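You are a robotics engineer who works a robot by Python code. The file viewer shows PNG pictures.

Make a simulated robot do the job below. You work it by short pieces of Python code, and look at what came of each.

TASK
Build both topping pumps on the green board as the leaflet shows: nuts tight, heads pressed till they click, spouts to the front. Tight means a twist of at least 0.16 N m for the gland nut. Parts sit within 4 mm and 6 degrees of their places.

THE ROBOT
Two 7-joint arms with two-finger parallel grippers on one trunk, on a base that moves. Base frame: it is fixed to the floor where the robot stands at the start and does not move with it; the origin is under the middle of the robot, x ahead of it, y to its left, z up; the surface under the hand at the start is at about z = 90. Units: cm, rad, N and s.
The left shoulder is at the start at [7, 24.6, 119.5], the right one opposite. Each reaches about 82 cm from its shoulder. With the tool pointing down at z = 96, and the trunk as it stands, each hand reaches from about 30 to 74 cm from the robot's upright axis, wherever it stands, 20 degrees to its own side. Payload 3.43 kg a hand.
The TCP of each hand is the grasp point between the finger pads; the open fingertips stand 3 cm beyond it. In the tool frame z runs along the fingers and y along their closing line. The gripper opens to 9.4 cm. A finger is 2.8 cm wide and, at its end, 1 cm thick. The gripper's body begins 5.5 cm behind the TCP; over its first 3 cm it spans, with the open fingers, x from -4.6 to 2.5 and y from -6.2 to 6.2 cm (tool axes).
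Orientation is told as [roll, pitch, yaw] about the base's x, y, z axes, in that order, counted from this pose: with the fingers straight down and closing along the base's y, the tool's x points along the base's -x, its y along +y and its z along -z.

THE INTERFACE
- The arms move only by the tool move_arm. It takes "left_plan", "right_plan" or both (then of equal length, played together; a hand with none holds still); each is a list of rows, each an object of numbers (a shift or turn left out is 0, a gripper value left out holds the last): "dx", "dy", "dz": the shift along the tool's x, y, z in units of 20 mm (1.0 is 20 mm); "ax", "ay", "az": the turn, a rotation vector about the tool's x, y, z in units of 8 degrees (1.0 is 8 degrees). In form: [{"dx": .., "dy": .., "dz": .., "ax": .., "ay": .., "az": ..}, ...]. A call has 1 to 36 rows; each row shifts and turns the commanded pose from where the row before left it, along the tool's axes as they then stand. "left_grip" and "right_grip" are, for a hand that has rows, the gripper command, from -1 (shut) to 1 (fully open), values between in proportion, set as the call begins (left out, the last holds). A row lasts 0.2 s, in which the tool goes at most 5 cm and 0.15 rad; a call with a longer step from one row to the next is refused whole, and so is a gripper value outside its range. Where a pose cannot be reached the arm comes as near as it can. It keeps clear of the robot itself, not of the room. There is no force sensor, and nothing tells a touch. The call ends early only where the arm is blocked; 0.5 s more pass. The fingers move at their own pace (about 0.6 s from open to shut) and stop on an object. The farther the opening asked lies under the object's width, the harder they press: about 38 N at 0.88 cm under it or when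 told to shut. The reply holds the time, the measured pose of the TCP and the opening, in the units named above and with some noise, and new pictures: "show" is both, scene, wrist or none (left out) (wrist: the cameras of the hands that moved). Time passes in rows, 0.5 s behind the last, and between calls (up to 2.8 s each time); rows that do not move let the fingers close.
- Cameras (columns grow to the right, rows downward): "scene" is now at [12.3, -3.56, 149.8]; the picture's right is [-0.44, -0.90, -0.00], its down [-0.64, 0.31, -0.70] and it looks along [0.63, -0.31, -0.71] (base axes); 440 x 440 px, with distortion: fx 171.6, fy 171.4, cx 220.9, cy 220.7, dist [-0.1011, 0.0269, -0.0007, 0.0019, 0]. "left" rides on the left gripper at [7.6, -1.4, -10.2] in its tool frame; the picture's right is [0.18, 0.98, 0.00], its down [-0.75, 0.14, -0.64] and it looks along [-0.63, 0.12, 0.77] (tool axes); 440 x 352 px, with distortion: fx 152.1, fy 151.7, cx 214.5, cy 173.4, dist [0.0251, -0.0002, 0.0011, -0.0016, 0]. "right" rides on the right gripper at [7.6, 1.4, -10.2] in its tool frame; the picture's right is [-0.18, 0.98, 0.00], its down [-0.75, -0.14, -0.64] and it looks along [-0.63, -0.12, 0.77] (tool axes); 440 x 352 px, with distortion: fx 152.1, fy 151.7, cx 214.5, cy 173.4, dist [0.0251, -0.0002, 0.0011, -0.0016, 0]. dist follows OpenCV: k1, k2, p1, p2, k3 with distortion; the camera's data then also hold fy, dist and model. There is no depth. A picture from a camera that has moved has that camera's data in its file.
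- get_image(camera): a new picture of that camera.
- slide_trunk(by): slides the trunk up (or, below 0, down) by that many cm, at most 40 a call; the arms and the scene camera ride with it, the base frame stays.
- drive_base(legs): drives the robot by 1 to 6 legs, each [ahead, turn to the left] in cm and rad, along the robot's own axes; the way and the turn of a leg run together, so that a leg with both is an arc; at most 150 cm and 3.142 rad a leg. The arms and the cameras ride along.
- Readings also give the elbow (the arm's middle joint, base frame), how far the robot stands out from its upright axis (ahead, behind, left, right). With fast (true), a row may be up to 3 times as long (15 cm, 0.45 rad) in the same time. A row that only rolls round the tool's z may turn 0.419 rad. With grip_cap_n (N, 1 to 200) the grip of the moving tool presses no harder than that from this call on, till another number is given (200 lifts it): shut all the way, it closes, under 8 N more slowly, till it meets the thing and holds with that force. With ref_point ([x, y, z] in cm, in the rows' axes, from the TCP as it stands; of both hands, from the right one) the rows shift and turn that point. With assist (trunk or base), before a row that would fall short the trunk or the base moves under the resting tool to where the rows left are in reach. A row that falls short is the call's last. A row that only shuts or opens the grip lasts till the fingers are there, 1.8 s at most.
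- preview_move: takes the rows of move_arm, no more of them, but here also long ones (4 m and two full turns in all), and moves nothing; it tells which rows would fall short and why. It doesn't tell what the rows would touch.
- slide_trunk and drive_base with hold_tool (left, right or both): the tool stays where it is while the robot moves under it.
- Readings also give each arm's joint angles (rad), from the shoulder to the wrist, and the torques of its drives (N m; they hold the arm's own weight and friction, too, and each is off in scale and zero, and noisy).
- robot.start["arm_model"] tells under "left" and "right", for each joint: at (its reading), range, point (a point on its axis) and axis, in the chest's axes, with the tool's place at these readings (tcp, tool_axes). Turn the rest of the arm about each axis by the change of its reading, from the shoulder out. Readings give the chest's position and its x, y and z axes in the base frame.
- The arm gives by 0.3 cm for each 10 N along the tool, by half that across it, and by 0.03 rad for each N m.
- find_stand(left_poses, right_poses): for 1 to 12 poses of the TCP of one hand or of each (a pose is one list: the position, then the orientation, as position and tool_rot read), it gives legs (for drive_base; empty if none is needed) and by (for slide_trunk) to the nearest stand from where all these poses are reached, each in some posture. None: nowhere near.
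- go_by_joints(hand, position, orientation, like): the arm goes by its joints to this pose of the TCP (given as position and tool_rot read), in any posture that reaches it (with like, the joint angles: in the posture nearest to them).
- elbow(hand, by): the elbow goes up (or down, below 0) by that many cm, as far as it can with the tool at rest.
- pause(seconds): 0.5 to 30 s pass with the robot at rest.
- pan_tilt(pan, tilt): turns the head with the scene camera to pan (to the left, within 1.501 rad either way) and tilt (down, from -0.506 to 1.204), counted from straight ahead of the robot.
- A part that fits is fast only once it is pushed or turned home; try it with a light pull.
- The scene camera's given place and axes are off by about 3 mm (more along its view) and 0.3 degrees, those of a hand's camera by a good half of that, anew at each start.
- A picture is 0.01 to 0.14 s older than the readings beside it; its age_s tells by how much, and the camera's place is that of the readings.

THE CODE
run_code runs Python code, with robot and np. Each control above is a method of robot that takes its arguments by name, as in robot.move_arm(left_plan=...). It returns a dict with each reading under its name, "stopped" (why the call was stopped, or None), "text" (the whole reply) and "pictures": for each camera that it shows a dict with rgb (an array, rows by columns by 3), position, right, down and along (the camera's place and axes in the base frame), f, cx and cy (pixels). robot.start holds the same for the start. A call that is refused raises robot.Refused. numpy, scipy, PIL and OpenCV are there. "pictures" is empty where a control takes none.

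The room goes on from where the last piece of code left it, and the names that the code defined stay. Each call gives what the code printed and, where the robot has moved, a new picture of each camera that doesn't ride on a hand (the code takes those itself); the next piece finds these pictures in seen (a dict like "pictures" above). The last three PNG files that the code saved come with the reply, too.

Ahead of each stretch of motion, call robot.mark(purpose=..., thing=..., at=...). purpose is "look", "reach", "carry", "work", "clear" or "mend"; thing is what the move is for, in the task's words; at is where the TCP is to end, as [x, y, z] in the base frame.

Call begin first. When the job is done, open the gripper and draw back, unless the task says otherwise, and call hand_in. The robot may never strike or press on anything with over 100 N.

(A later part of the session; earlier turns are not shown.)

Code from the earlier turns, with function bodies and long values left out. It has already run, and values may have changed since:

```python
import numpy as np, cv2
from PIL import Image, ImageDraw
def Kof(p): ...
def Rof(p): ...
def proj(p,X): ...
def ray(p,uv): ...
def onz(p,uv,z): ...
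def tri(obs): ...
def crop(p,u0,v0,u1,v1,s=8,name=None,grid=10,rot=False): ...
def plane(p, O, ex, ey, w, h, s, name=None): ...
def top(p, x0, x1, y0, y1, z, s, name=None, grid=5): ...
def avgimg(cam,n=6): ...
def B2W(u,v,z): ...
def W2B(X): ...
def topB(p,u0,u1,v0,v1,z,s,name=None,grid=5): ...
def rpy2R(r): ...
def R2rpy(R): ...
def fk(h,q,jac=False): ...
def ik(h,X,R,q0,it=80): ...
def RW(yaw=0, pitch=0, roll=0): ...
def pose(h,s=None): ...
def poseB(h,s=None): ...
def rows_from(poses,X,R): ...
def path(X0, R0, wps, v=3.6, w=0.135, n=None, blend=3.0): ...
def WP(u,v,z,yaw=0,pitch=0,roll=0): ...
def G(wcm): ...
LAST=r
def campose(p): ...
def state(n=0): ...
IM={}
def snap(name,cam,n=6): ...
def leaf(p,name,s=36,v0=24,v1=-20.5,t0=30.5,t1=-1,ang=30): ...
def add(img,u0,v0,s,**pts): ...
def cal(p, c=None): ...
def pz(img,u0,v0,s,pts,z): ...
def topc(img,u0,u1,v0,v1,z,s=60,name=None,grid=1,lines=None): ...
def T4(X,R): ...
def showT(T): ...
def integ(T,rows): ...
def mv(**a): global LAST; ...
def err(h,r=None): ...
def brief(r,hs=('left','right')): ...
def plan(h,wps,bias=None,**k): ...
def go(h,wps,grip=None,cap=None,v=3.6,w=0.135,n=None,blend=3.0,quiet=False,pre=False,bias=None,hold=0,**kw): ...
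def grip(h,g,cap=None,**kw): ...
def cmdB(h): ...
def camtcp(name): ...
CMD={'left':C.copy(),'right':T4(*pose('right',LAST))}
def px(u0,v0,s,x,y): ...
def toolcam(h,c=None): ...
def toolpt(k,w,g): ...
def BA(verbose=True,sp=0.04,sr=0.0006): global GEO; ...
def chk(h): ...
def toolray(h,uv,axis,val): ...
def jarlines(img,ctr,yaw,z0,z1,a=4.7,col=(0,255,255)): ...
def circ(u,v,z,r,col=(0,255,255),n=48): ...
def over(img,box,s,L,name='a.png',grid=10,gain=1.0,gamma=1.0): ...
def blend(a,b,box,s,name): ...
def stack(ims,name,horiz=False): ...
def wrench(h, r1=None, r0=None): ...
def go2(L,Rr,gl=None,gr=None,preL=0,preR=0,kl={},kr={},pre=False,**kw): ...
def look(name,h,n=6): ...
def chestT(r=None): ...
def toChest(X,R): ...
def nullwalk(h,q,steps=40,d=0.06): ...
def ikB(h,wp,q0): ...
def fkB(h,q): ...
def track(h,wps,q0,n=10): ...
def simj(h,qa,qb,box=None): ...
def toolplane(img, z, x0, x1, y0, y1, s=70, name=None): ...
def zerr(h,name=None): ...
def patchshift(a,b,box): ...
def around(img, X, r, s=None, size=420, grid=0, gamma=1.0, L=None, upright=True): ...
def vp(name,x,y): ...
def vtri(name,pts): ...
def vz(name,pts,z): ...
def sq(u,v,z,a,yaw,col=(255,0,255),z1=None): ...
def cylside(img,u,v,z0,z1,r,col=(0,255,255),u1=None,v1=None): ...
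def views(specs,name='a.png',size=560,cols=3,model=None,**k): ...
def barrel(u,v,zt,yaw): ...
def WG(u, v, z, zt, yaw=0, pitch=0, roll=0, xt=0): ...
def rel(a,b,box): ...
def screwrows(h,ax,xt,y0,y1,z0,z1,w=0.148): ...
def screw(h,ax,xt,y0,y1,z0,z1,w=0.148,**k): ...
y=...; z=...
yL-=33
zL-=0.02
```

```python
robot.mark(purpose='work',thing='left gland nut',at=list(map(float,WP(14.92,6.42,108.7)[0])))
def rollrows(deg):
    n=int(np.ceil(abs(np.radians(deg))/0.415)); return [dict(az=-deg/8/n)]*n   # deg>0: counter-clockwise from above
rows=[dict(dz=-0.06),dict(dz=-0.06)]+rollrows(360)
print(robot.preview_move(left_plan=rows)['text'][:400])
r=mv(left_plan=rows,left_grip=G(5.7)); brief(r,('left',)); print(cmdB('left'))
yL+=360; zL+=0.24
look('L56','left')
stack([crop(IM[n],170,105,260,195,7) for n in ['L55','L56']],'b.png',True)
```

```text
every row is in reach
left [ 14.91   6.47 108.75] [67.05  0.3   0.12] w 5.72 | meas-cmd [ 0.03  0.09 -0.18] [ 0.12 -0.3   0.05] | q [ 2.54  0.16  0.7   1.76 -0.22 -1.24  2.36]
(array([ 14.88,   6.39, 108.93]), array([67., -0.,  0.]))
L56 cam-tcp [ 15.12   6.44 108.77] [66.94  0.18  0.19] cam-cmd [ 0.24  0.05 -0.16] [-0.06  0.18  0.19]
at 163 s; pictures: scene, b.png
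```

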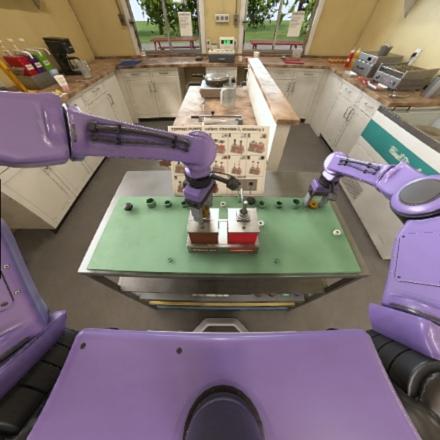

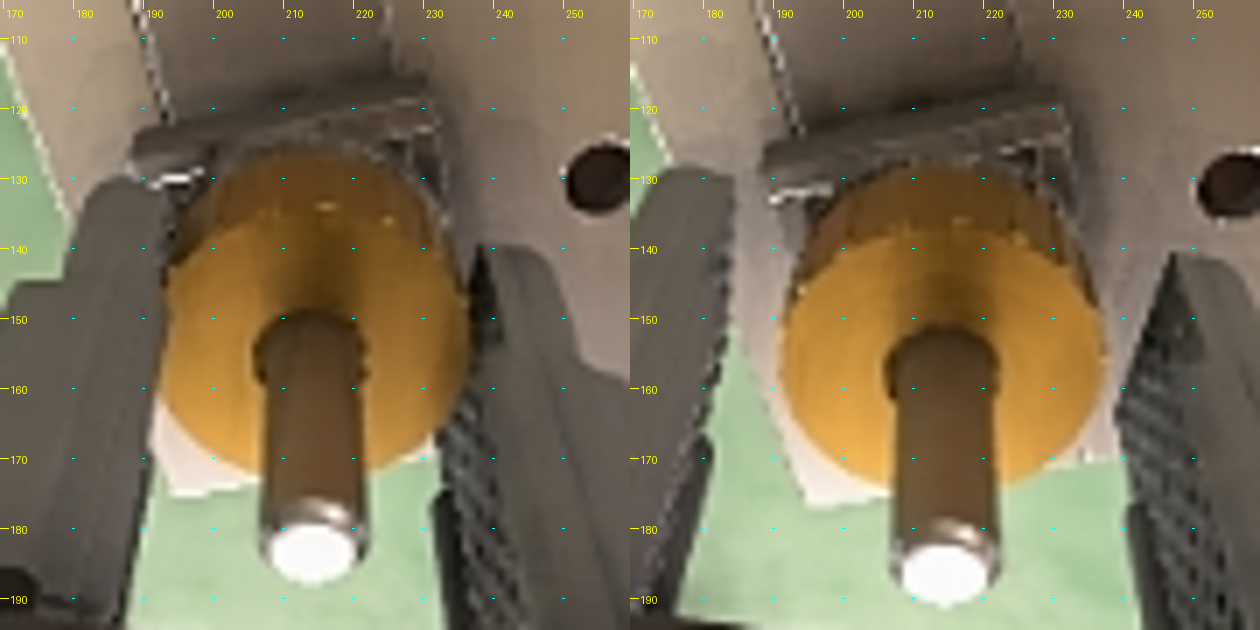

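```python
r=mv(left_plan=[dict(dz=-0.11),{},{},{}],left_grip=-1,grip_cap_n=20); brief(r,('left',)); zL+=0.22
print(r['left_joint torques'])
look('L57','left')
for dy in (90,60,45,45,40,40,40):
    r=screw('left',(14.91,6.46),-0.08,yL,yL-dy,zL,zL-0.33*dy/360-(0.06 if dy==90 else 0)); yL-=dy; zL=cmdB('left')[0][2]
    if abs(r['left_joint torques'][6]-0.13)>0.15 or r['stopped']: break
look('L58','left')
stack([crop(IM[n],170,105,260,195,6) for n in ['L55','L57','L58']],'b.png',True)
```

```text
left [ 14.88   6.3  108.93] [67.17  0.3   0.12] w 4.02 | meas-cmd [ 0.01 -0.09 -0.22] [ 0.12 -0.3   0.17] | q [ 2.55  0.16  0.7   1.76 -0.22 -1.25  2.36]
[14.12, 3.08, 3.41, -5.85, -0.04, -0.04, 0.2]
L57 cam-tcp [ 14.86   6.41 109.08] [67.05  0.23  0.15] cam-cmd [-0.02  0.02 -0.07] [0.05 0.23 0.15]
yaw -23 cmdz 109.01 | meas-cmd [ 0.13 -0.1  -0.09] [-0.27 -0.2  -0.24] q7 1.12 tau [13.7, 2.31, 5.32, -2.71, -0.04, -0.45, 0.11] w 4.02 None
yaw -83 cmdz 108.95 | meas-cmd [ 0.1  -0.13 -0.06] [-0.31  0.19  0.22] q7 0.24 tau [13.45, 1.79, 5.43, -2.02, -0.23, -0.43, 0.13] w 4.02 None
yaw -128 cmdz 108.92 | meas-cmd [-0.11  0.11 -0.16] [-0.23  0.18 -0.1 ] q7 -0.43 tau [13.58, 1.63, 5.69, -1.22, -0.1, -0.36, 0.13] w 4.02 None
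yaw -173 cmdz 108.88 | meas-cmd [-0.11  0.13 -0.14] [0.19 0.31 0.2 ] q7 -1.11 tau [14.41, 0.62, 6.54, -1.14, -0.47, -0.18, 0.13] w 4.02 None
yaw -213 cmdz 108.84 | meas-cmd [-0.11  0.17 -0.13] [ 0.13 -0.01  0.1 ] q7 -1.72 tau [14.09, 0.62, 6.27, 0.0, -0.16, -0.2, 0.12] w 4.02 None
yaw -253 cmdz 108.80 | meas-cmd [0.01 0.09 0.06] [ 0.09 -0.09  0.16] q7 -2.30 tau [14.32, 0.5, 6.31, 0.77, -0.19, -0.21, 0.12] w 4.02 None
yaw -293 cmdz 108.76 | meas-cmd [0.04 0.09 0.08] [ 0.09 -0.23  0.11] q7 -2.87 tau [13.15, 0.34, 5.15, 1.3, -0.05, -0.16, 0.12] w 4.02 None
L58 cam-tcp [ 14.92   6.4  108.74] [67.11  0.16 -0.02] cam-cmd [ 0.04  0.01 -0.02] [ 0.11  0.16 -0.02]
at 177 s; pictures: scene, b.png
```

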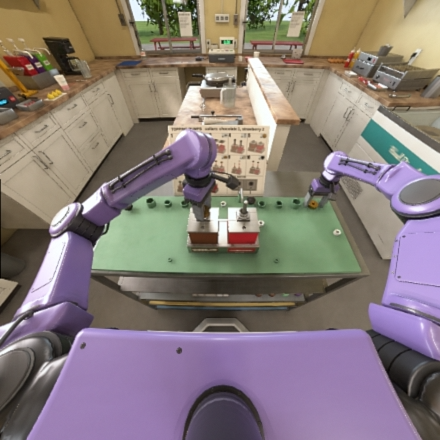

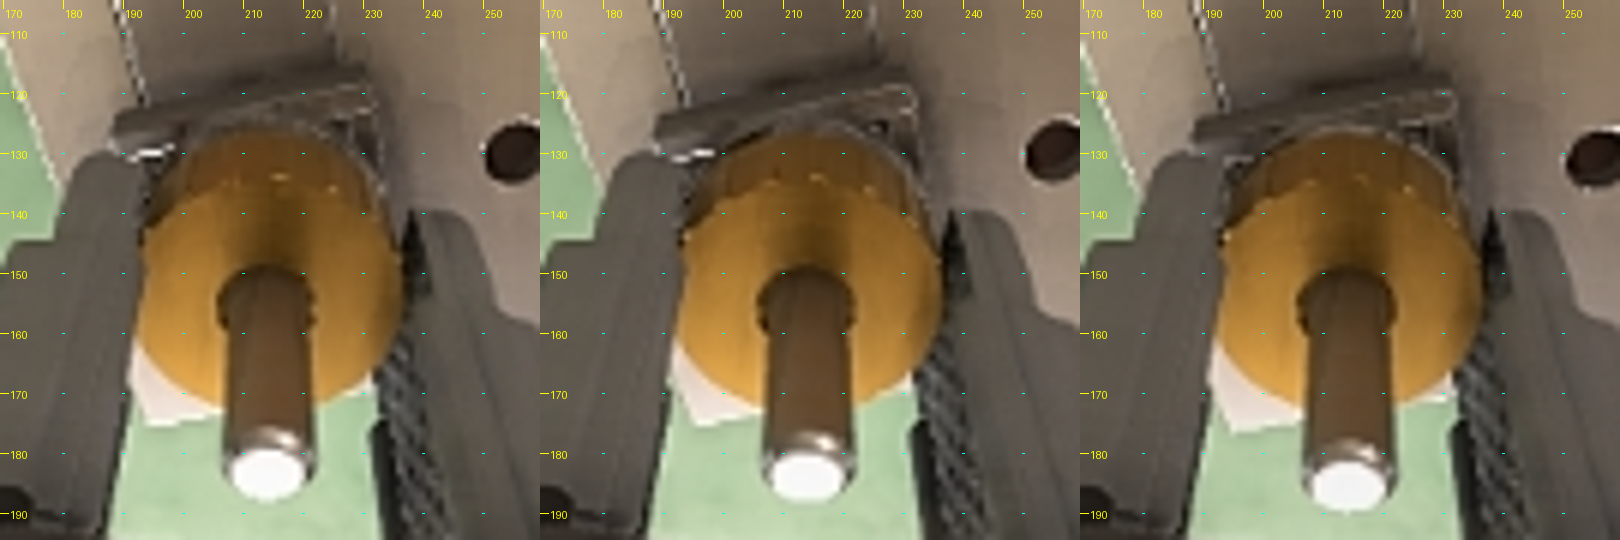

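```python
rows=[dict(dz=-0.05),dict(dz=-0.05)]+rollrows(360)
r=mv(left_plan=rows,left_grip=G(5.7)); brief(r,('left',)); yL+=360
r=mv(left_plan=[{},{},{},{}],left_grip=-1,grip_cap_n=20); brief(r,('left',)); zL=cmdB('left')[0][2]
print(r['left_joint torques'])
look('L59','left')
for dy in (45,45,45,45,45,45,45,45):
    r=screw('left',(14.91,6.46),-0.08,yL,yL-dy,zL,zL-0.25*dy/360-(0.08 if yL>60 else 0)); yL-=dy; zL=cmdB('left')[0][2]
    if abs(r['left_joint torques'][6]-0.13)>0.1 or r['stopped']: break
look('L60','left')
stack([crop(IM[n],170,105,260,195,6) for n in ['L58','L59','L60']],'b.png',True)
```

```text
left [ 14.97   6.45 108.82] [67.23 -0.05  0.02] w 5.71 | meas-cmd [ 0.09  0.06 -0.14] [0.02 0.05 0.23] | q [ 2.54  0.16  0.7   1.76 -0.22 -1.24  2.35]
left [ 14.97   6.4  108.79] [67.23 -0.16  0.07] w 4.0 | meas-cmd [ 0.09  0.01 -0.17] [0.07 0.16 0.23] | q [ 2.54  0.16  0.7   1.75 -0.22 -1.24  2.35]
[14.46, 3.41, 3.57, -5.74, -0.09, 0.04, 0.19]
L59 cam-tcp [ 15.03   6.35 108.78] [67.18 -0.16  0.03] cam-cmd [ 0.15 -0.04 -0.18] [ 0.18 -0.16  0.03]
yaw 22 cmdz 108.85 | meas-cmd [ 0.08  0.05 -0.2 ] [ 0.02 -0.05  0.02] q7 1.75 tau [13.74, 2.39, 4.83, -3.35, -0.01, 0.09, 0.12] w 4.0 None
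yaw -23 cmdz 108.82 | meas-cmd [ 0.08  0.01 -0.19] [-0.18  0.01  0.1 ] q7 1.11 tau [13.82, 2.48, 5.17, -3.56, -0.11, -0.47, 0.13] w 4.0 None
yaw -68 cmdz 108.79 | meas-cmd [ 0.03 -0.02 -0.19] [-0.15  0.06 -0.16] q7 0.46 tau [14.41, 2.24, 5.88, -2.77, -0.24, -0.44, 0.11] w 4.0 None
yaw -113 cmdz 108.76 | meas-cmd [ 0.06  0.02 -0.1 ] [-0.02 -0.05  0.2 ] q7 -0.20 tau [14.49, 2.18, 6.25, -1.74, -0.24, -0.52, 0.12] w 4.0 None
yaw -158 cmdz 108.73 | meas-cmd [ 0.03  0.06 -0.09] [-0.06  0.16  0.05] q7 -0.90 tau [14.24, 2.05, 6.19, -1.35, -0.5, -0.48, 0.13] w 4.0 None
yaw -203 cmdz 108.70 | meas-cmd [ 0.04  0.12 -0.09] [-0.05  0.02  0.12] q7 -1.58 tau [14.34, 0.77, 6.43, -0.63, -0.49, -0.25, 0.13] w 4.0 None
yaw -248 cmdz 108.67 | meas-cmd [ 0.01  0.06 -0.21] [ 0.05  0.02 -0.08] q7 -2.24 tau [13.86, -0.41, 6.06, 0.93, -0.06, 0.11, 0.12] w 4.0 None
yaw -293 cmdz 108.64 | meas-cmd [ 0.04  0.04 -0.32] [ 0.04 -0.2   0.8 ] q7 -2.88 tau [14.61, 0.06, 5.72, 1.54, 0.07, -0.29, -0.19] w 4.15 None
L60 cam-tcp [ 15.08   6.38 108.47] [67.76  0.23 -0.01] cam-cmd [ 0.2  -0.01 -0.17] [ 0.76  0.23 -0.01]
at 197 s; pictures: scene, b.png
```

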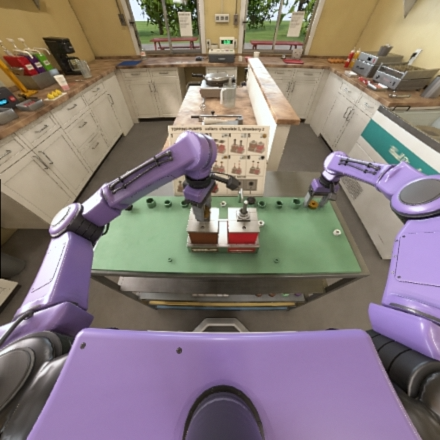

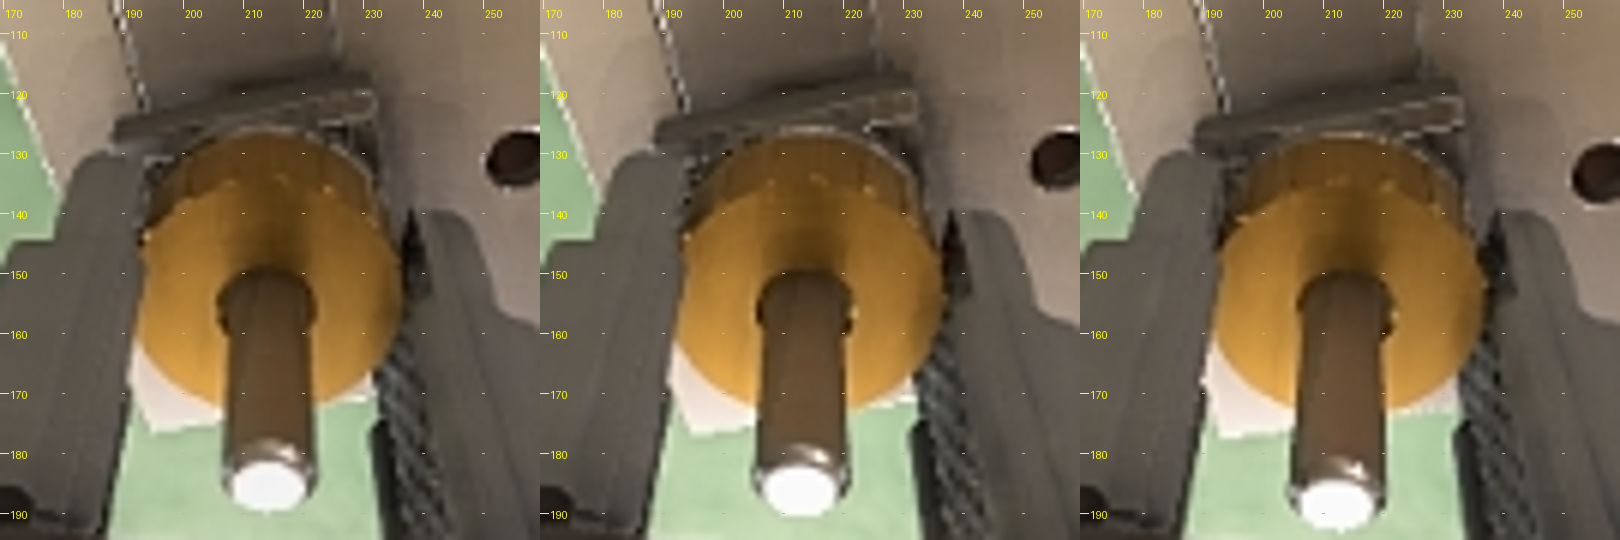

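```python
print(cmdB('left'))
robot.mark(purpose='clear',thing='left gland nut',at=list(map(float,WP(14.9,6.45,115.5)[0])))
def two(Lp,Rp,**k):
    # lists of poses (or None) -> one call, shorter list padded with rests
    a={}
    for h,P in (('left',Lp),('right',Rp)):
        if P is not None:
            T=CMD[h]; a[h+'_plan']=rows_from(P,T[:3,3],T[:3,:3])
    n=max(len(v) for v in a.values())
    for kk in a: a[kk]=a[kk]+[{}]*(n-len(a[kk]))
    return mv(**a,**k)
def cur(h): return (CMD[h][:3,3].copy(),CMD[h][:3,:3].copy())
p0=cmdB('left')[0]
Lp=[cur('left')]*2+[WP(p0[0],p0[1]+0.05*t,p0[2]+6.9*t,-293+42*t) for t in np.arange(1,6)/5]
Rp=[WP(31.1,-40.22,94.5,0)]
r=two(Lp,Rp,left_grip=G(6.0),right_grip=-1,grip_cap_n=20); brief(r)
look('L61','left'); look('R41','right')
toolplane('R41',1.69,-4,4,-4,4,80,'a.png')
views([('L61',(15,6.5,105.5),7)],'b.png',size=700,cols=1,gamma=0.8)
topc('L61',7,21,-13,13,103.83,40,'c.png')
```

```text
(array([ 14.88,   6.39, 108.64]), array([67., -0.,  0.]))
left [ 15.01   6.55 115.  ] [109.22   0.07  -0.04] w 6.03 | meas-cmd [ 0.13  0.11 -0.54] [-0.04 -0.07  0.22] | q [ 1.74  0.48  1.79  1.68 -0.52 -2.33 -2.27]
right [ 31.19 -40.11  94.51] [-0.1   0.06 -0.11] w 4.13 | meas-cmd [0.09 0.11 0.01] [-0.11 -0.06 -0.1 ] | q [ 1.97  0.54  0.38  0.98 -0.28 -1.29  0.35]
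L61 cam-tcp [ 15.01   6.48 115.16] [109.28   0.06  -0.09] cam-cmd [ 0.13  0.04 -0.38] [ 0.28  0.06 -0.09]
R41 cam-tcp [ 31.02 -39.97  94.65] [-0.01 -0.05 -0.08] cam-cmd [-0.08  0.25  0.15] [-0.01 -0.05 -0.08]
at 199 s; pictures: scene, a.png, b.png, c.png
```

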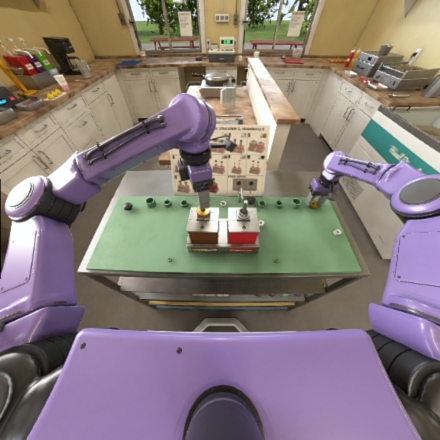

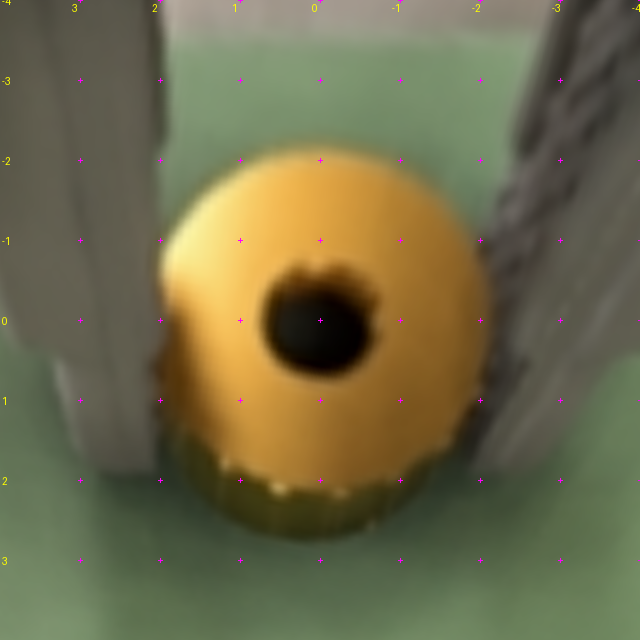

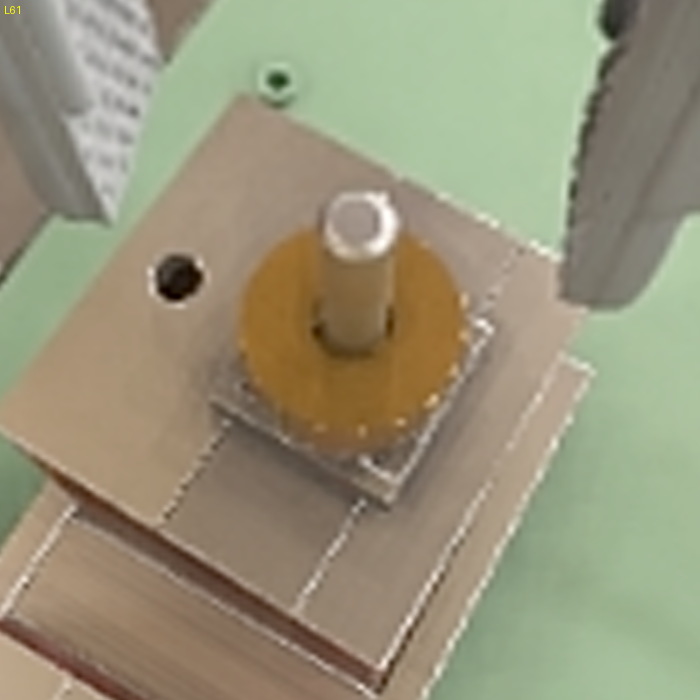

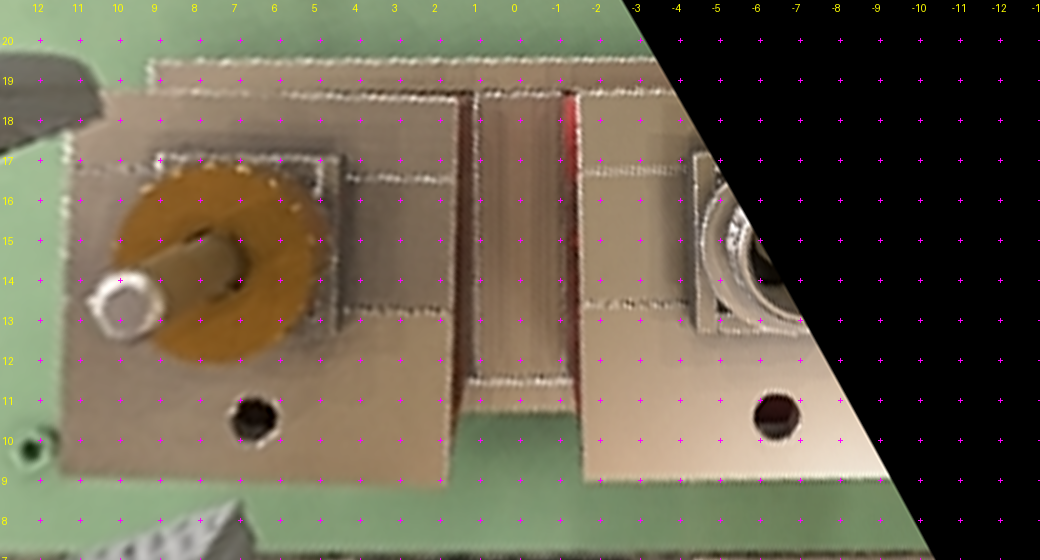

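```python
from scipy.interpolate import PchipInterpolator, CubicSpline
def curve(pts,n,ease=0.25):
    P=np.array(pts,float); s=np.r_[0,np.cumsum(np.linalg.norm(np.diff(P,axis=0),axis=1))]; s/=s[-1]
    t=np.arange(1,n+1)/n; t=t-ease*np.sin(2*np.pi*t)/(2*np.pi)
    return PchipInterpolator(s,P)(t)
def sweep(h,pts,y0,y1,n,ease=0.25):
    C=curve([cmdB(h)[0]]+list(pts),n,ease)
    return [WP(*c,y0+(y1-y0)*(i+1)/n) for i,c in enumerate(C)]
n=30
Rp=sweep('right',[(30.8,-39.8,100),(23,-24,113),(17,-11,115.4),(15.0,-6.45,115.3)],0,250,n)
Lp=sweep('left',[(17,11,115.8),(23,21,111)],-251,-10,n)
T=CMD['right']; rr=rows_from(Rp,T[:3,3],T[:3,:3]); T=CMD['left']; ll=rows_from(Lp,T[:3,3],T[:3,:3])
pv=robot.preview_move(left_plan=ll,right_plan=rr); print(pv['text'][:600])
```

```text
every row is in reach
at 199 s; pictures: scene
```

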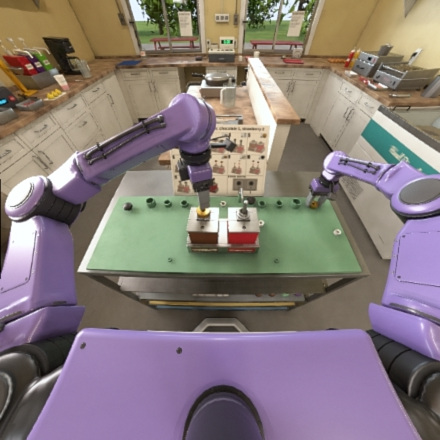

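```python
robot.mark(purpose='carry',thing='right gland nut',at=list(map(float,WP(15.0,-6.45,109.3)[0])))
r=two(Lp,Rp); brief(r)
look('L62','left'); look('R42','right')
print([l for l in LAST['text'].split('\n') if 'allow' in l or 'elbow' in l])
topc('R42',9,21,-12,0,106.55,60,'a.png')
toolplane('R42',1.69,-4,4,-4,4,80,'b.png')
Image.fromarray(np.clip(IM['L62']['rgb'],0,255).astype('uint8')).resize((1320,1056),Image.BICUBIC).save('c.png')
```

```text
left [ 23.04  21.15 110.52] [-9.95 -0.21 -0.2 ] w 6.03 | meas-cmd [ 0.04  0.15 -0.48] [-0.2   0.21  0.05] | q [ 2.34  0.55  0.77  1.54 -0.43 -1.58  0.92]
right [ 15.17  -6.39 115.44] [-110.33   -0.02   -0.05] w 4.13 | meas-cmd [0.17 0.06 0.14] [-0.05  0.02 -0.33] | q [ 2.08  0.52  1.41  1.7  -0.48 -1.97 -2.55]
L62 cam-tcp [ 23.02  21.03 110.59] [-10.1   -0.18  -0.11] cam-cmd [ 0.02  0.03 -0.41] [-0.1  -0.18 -0.11]
R42 cam-tcp [ 15.04  -6.3  115.44] [-110.26    0.03    0.06] cam-cmd [0.04 0.15 0.14] [-0.26  0.03  0.06]
['left_elbow: [51.62, 9.75, 136.12]', 'right_elbow: [36.46, -63.17, 131.67]', "left joints allow a turn about the tool's z of: [4.887, -2.967]", "right joints allow a turn about the tool's z of: [5.411, -1.047]"]
at 206 s; pictures: scene, a.png, b.png, c.png
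```

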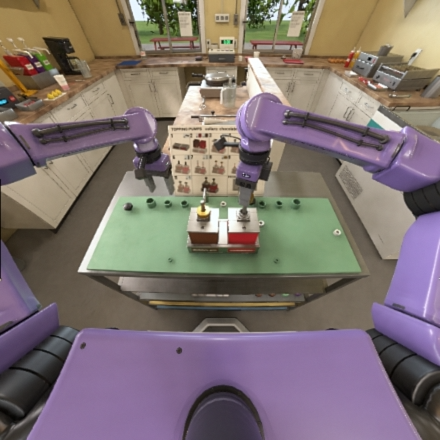

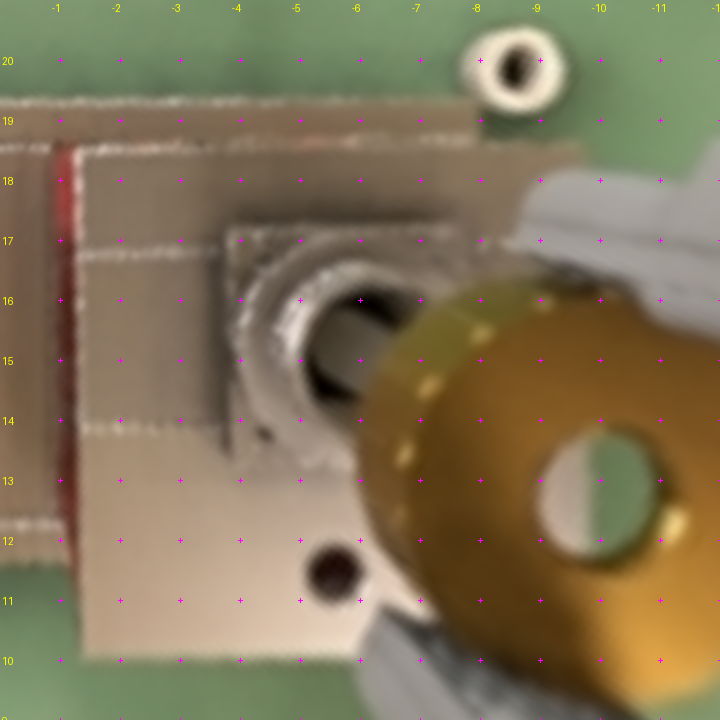

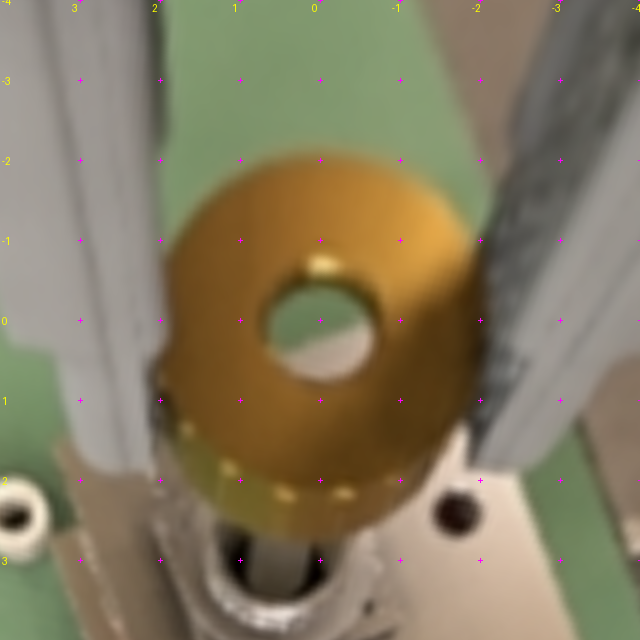

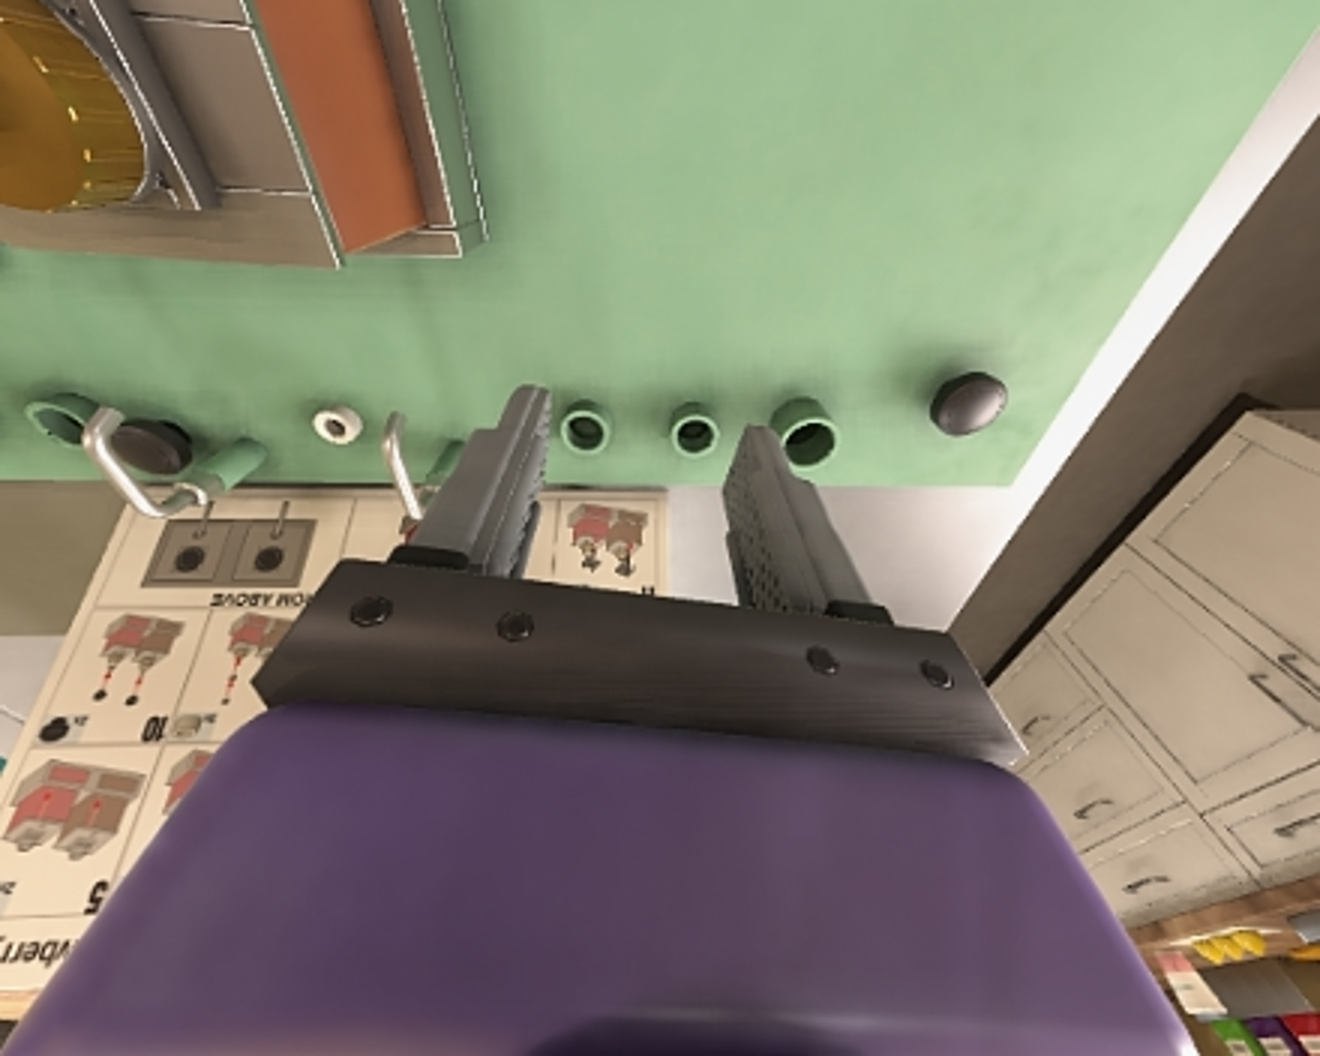

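```python
print(LAST['chest position'] if 'chest position' in LAST else [k for k in LAST])
CMD['left'][2,3]-=0.35
r0R=dict(LAST)
go('right',[WP(15.05,-6.45,112.2,250)],v=0.8)
print(wrench('right',LAST,r0R))
look('R43','right')
topc('R43',9,21,-12,0,106.55,60,'a.png')
toolplane('R43',1.69,-4,4,-4,4,80,'b.png')
```

```text
[15.96, -20.39, 119.47]
right [ 15.29  -6.3  112.18] [-110.22   -0.04   -0.11] w 4.13 | meas-cmd [ 0.24  0.15 -0.02] [-0.11  0.04 -0.22] | q [ 2.02  0.53  1.39  1.74 -0.57 -1.9  -2.57]
(array([3.8, 4.5, 1.8]), array([-1.13,  1.01,  0.01]))
R43 cam-tcp [ 15.02  -6.29 112.27] [-110.19   -0.01   -0.07] cam-cmd [-0.03  0.16  0.07] [-0.19 -0.01 -0.07]
at 207 s; pictures: scene, a.png, b.png
```

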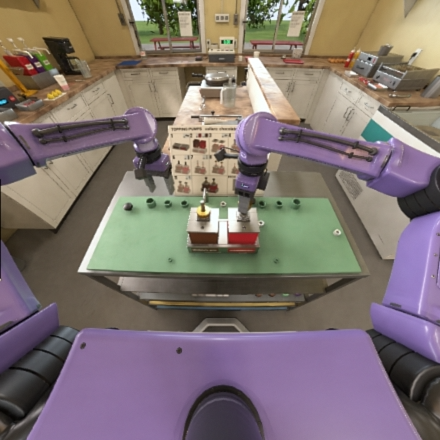

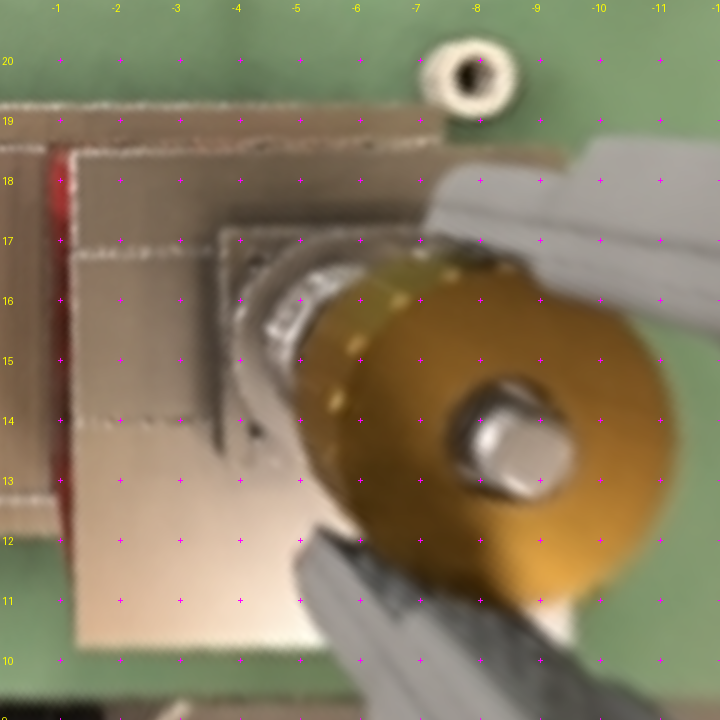

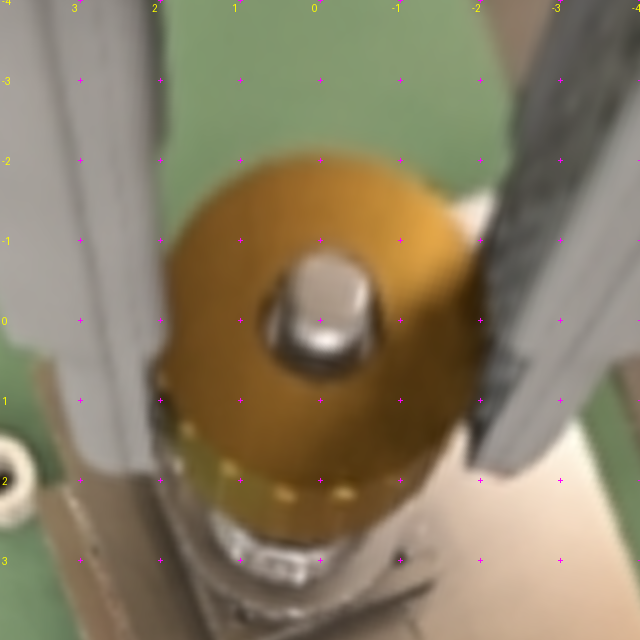

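```python
r0R=dict(LAST)
go('right',[WP(15.02,-6.42,109.5,250)],v=0.7)
print(wrench('right',LAST,r0R),LAST['right_joint torques'])
if zerr('right')<0.3:
    robot.mark(purpose='work',thing='right gland nut',at=list(map(float,WP(15.02,-6.42,108.5)[0])))
    r1=dict(LAST)
    go('right',[WP(15.02,-6.42,109.0,250)],v=0.3)
    print(wrench('right',LAST,r1),LAST['right_joint torques'])
look('R44','right')
stack([toolplane('R44',1.69,-4,4,-4,4,80),topc('R44',11,19,-10.5,-2.5,104.83,80)],'a.png',True)
```

```text
right [ 15.17  -6.25 109.69] [-110.22   -0.09   -0.09] w 4.13 | meas-cmd [0.15 0.17 0.19] [-0.09  0.09 -0.22] | q [ 1.98  0.54  1.37  1.77 -0.65 -1.84 -2.58]
(array([ 0.1, -1.2,  1.9]), array([0.02, 0.19, 0.  ])) [10.12, 0.48, 8.36, -1.98, -0.21, 0.2, -0.15]
right [ 15.05  -6.35 109.23] [-110.22   -0.07   -0.03] w 4.13 | meas-cmd [0.03 0.07 0.23] [-0.03  0.07 -0.22] | q [ 1.97  0.54  1.37  1.78 -0.66 -1.83 -2.58]
(array([ 0.5, -0. ,  0.8]), array([ 0.2 ,  0.02, -0.04])) [9.51, 0.26, 8.04, -1.64, -0.22, 0.02, -0.19]
R44 cam-tcp [ 14.99  -6.32 109.35] [-110.21   -0.      0.03] cam-cmd [-0.03  0.1   0.35] [-0.21  0.    0.03]
at 209 s; pictures: scene, a.png
```

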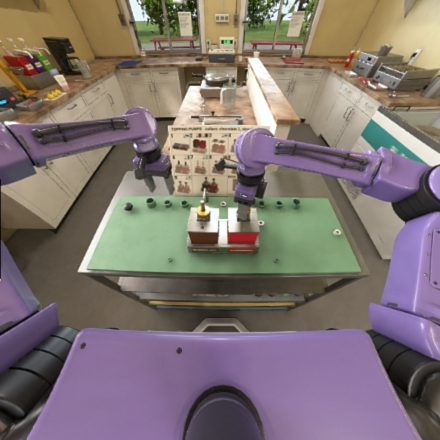

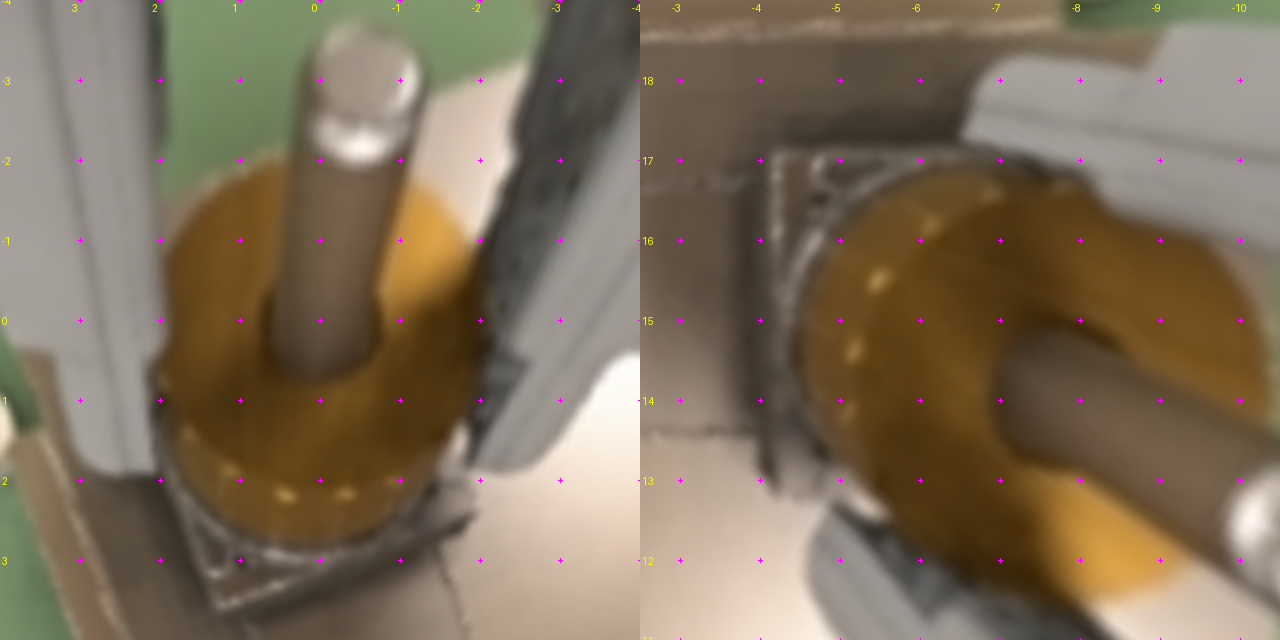

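```python
axR=(15.0,-6.42)
r1=dict(LAST)
r=screw('right',axR,0,250,240,109.0,108.76)
print(wrench('right',LAST,r1))
r=screw('right',axR,0,240,70,108.76,108.66)
look('R45','right')
if abs(r['right_joint torques'][6]+0.1)<0.15:
    r=screw('right',axR,0,70,-110,108.66,108.56)
look('R46','right')
print([l for l in LAST['text'].split('\n') if 'allow' in l])
stack([crop(IM[n],170,105,260,195,6) for n in ['R44','R45','R46']],'b.png',True)
```

```text
yaw 240 cmdz 108.76 | meas-cmd [0.03 0.08 0.46] [ 0.17 -0.16  0.15] q7 -2.43 tau [7.71, -1.52, 4.8, -0.15, 0.01, 0.16, -0.09] w 4.13 None
(array([ 1.2, -2.1,  8.1]), array([0.37, 0.02, 0.12]))
yaw 70 cmdz 108.66 | meas-cmd [0.18 0.22 0.46] [ 0.25 -0.15  0.15] q7 0.01 tau [7.75, 1.3, 2.24, -3.47, -0.25, -0.55, -0.08] w 4.09 None
R45 cam-tcp [ 15.01  -6.29 109.17] [70.1   0.2   0.34] cam-cmd [0.01 0.13 0.51] [0.1  0.2  0.34]
yaw -110 cmdz 108.56 | meas-cmd [0.12 0.02 0.49] [-0.06 -0.16 -0.16] q7 2.58 tau [7.3, 5.39, -0.91, -6.29, -0.01, 0.49, -0.05] w 4.09 None
R46 cam-tcp [ 15.01  -6.33 108.99] [-110.04    0.14    0.09] cam-cmd [0.01 0.09 0.43] [-0.04  0.14  0.09]
["right joints allow a turn about the tool's z of: [0.349, -6.283]"]
at 220 s; pictures: scene, b.png
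```

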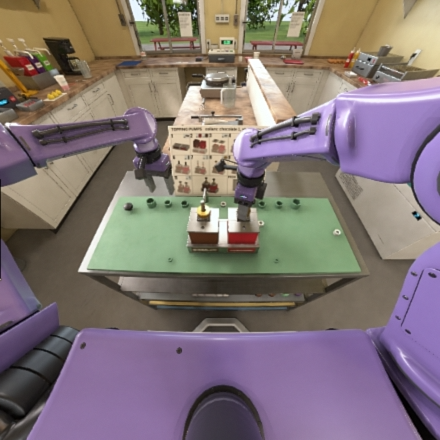

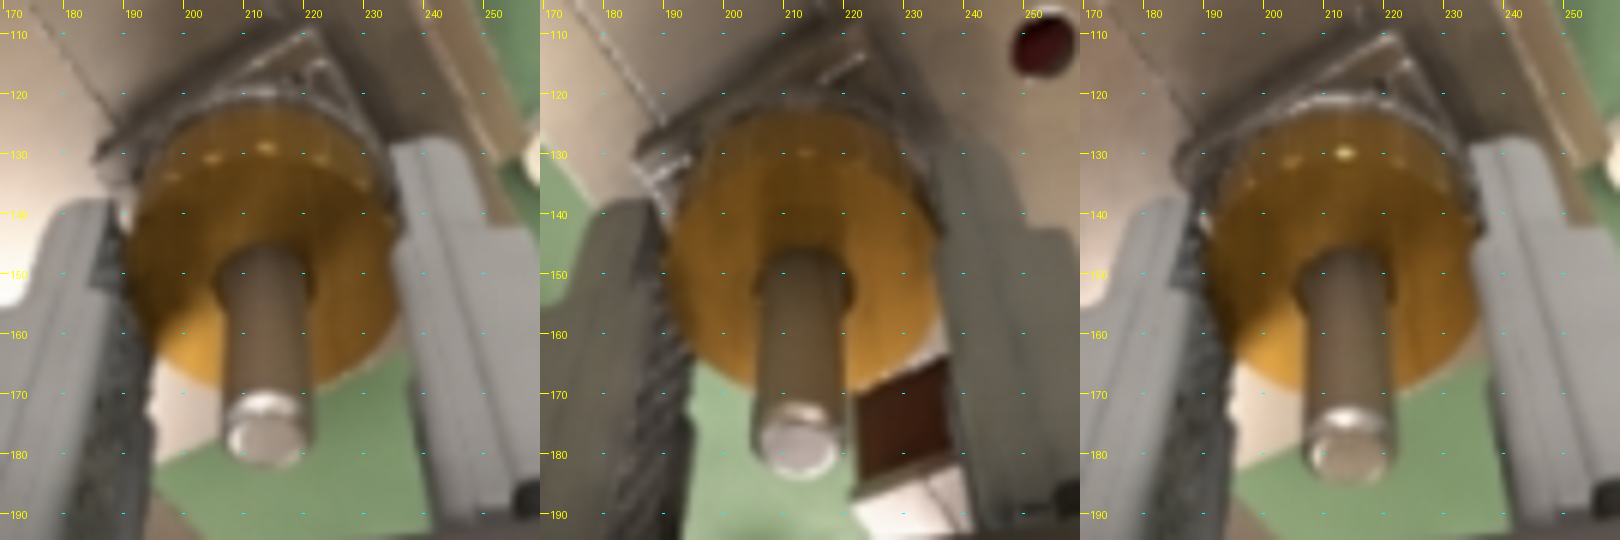

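```python
rows=[dict(dz=-0.08),dict(dz=-0.08)]+rollrows(380)
print(robot.preview_move(right_plan=rows)['text'][:300])
r=mv(right_plan=rows,right_grip=G(5.7)); brief(r,('right',))
look('R47','right')
stack([crop(IM[n],170,105,260,195,6) for n in ['R46','R47']],'b.png',True)
print(cmdB('right'))
toolplane('R47',1.69,-4,4,-4,4,80,'a.png')
```

```text
every row is in reach
right [ 15.18  -6.29 109.23] [-90.17  -0.06  -0.17] w 5.71 | meas-cmd [0.18 0.13 0.35] [-0.17  0.06 -0.17] | q [ 1.7   0.55  1.67  1.77 -0.7  -2.12 -2.73]
R47 cam-tcp [ 15.04  -6.35 109.13] [-90.13  -0.18  -0.07] cam-cmd [0.04 0.07 0.25] [-0.13 -0.18 -0.07]
(array([ 15.  ,  -6.42, 108.88]), array([-90.,  -0.,   0.]))
at 224 s; pictures: scene, b.png, a.png
```

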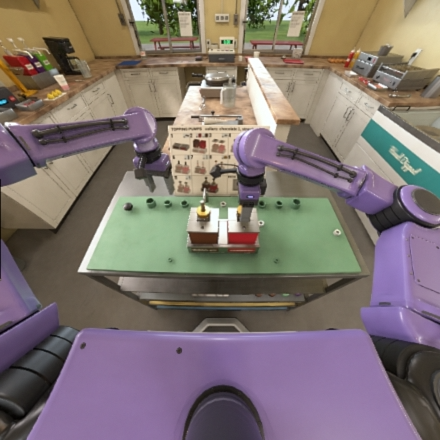

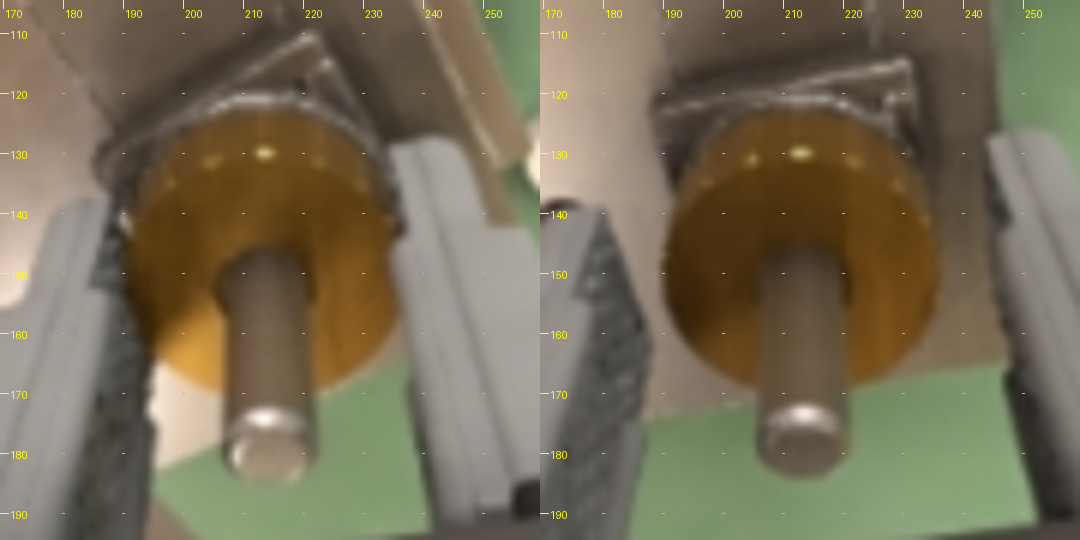

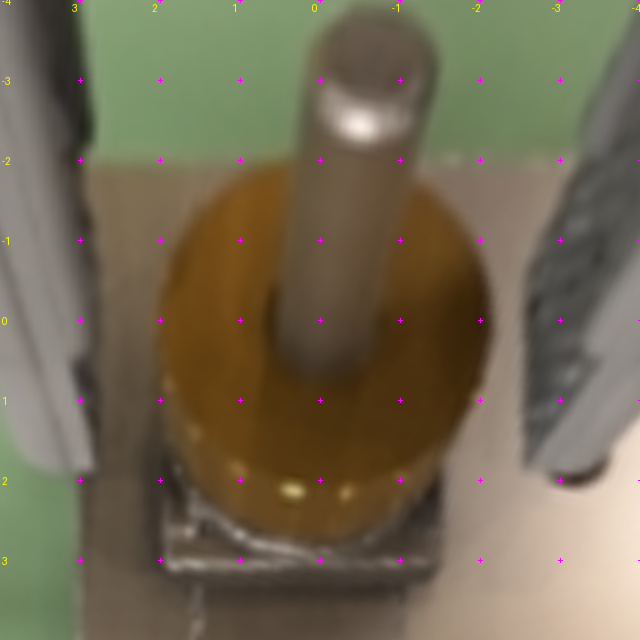

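```python
r=mv(right_plan=[{},{},{},{}],right_grip=-1,grip_cap_n=20); brief(r,('right',))
r=screw('right',axR,0,270,60,108.88,108.66)
if abs(r['right_joint torques'][6]+0.08)<0.15:
    r=screw('right',axR,0,60,-105,108.66,108.55)
look('R48','right')
print([l for l in LAST['text'].split('\n') if 'allow' in l])
stack([crop(IM[n],170,105,260,195,6) for n in ['R46','R47','R48']],'b.png',True)
```

```text
right [ 15.15  -6.27 109.2 ] [-90.05  -0.06  -0.17] w 4.08 | meas-cmd [0.15 0.15 0.32] [-0.17  0.06 -0.05] | q [ 1.7   0.55  1.67  1.78 -0.7  -2.12 -2.74]
yaw 60 cmdz 108.66 | meas-cmd [0.07 0.11 0.36] [ 0.1  -0.06 -0.51] q7 0.38 tau [9.04, 0.2, 5.33, -3.89, 0.2, 0.02, -0.06] w 4.08 None
yaw -105 cmdz 108.55 | meas-cmd [0.03 0.19 0.34] [ 0.32 -0.15 -0.29] q7 2.52 tau [7.14, 5.14, -0.66, -5.14, 0.03, 0.1, -0.06] w 4.08 None
R48 cam-tcp [ 15.02  -6.27 108.95] [-105.27    0.22    0.33] cam-cmd [0.02 0.15 0.4 ] [-0.27  0.22  0.33]
["right joints allow a turn about the tool's z of: [0.524, -6.283]"]
at 236 s; pictures: scene, b.png
```

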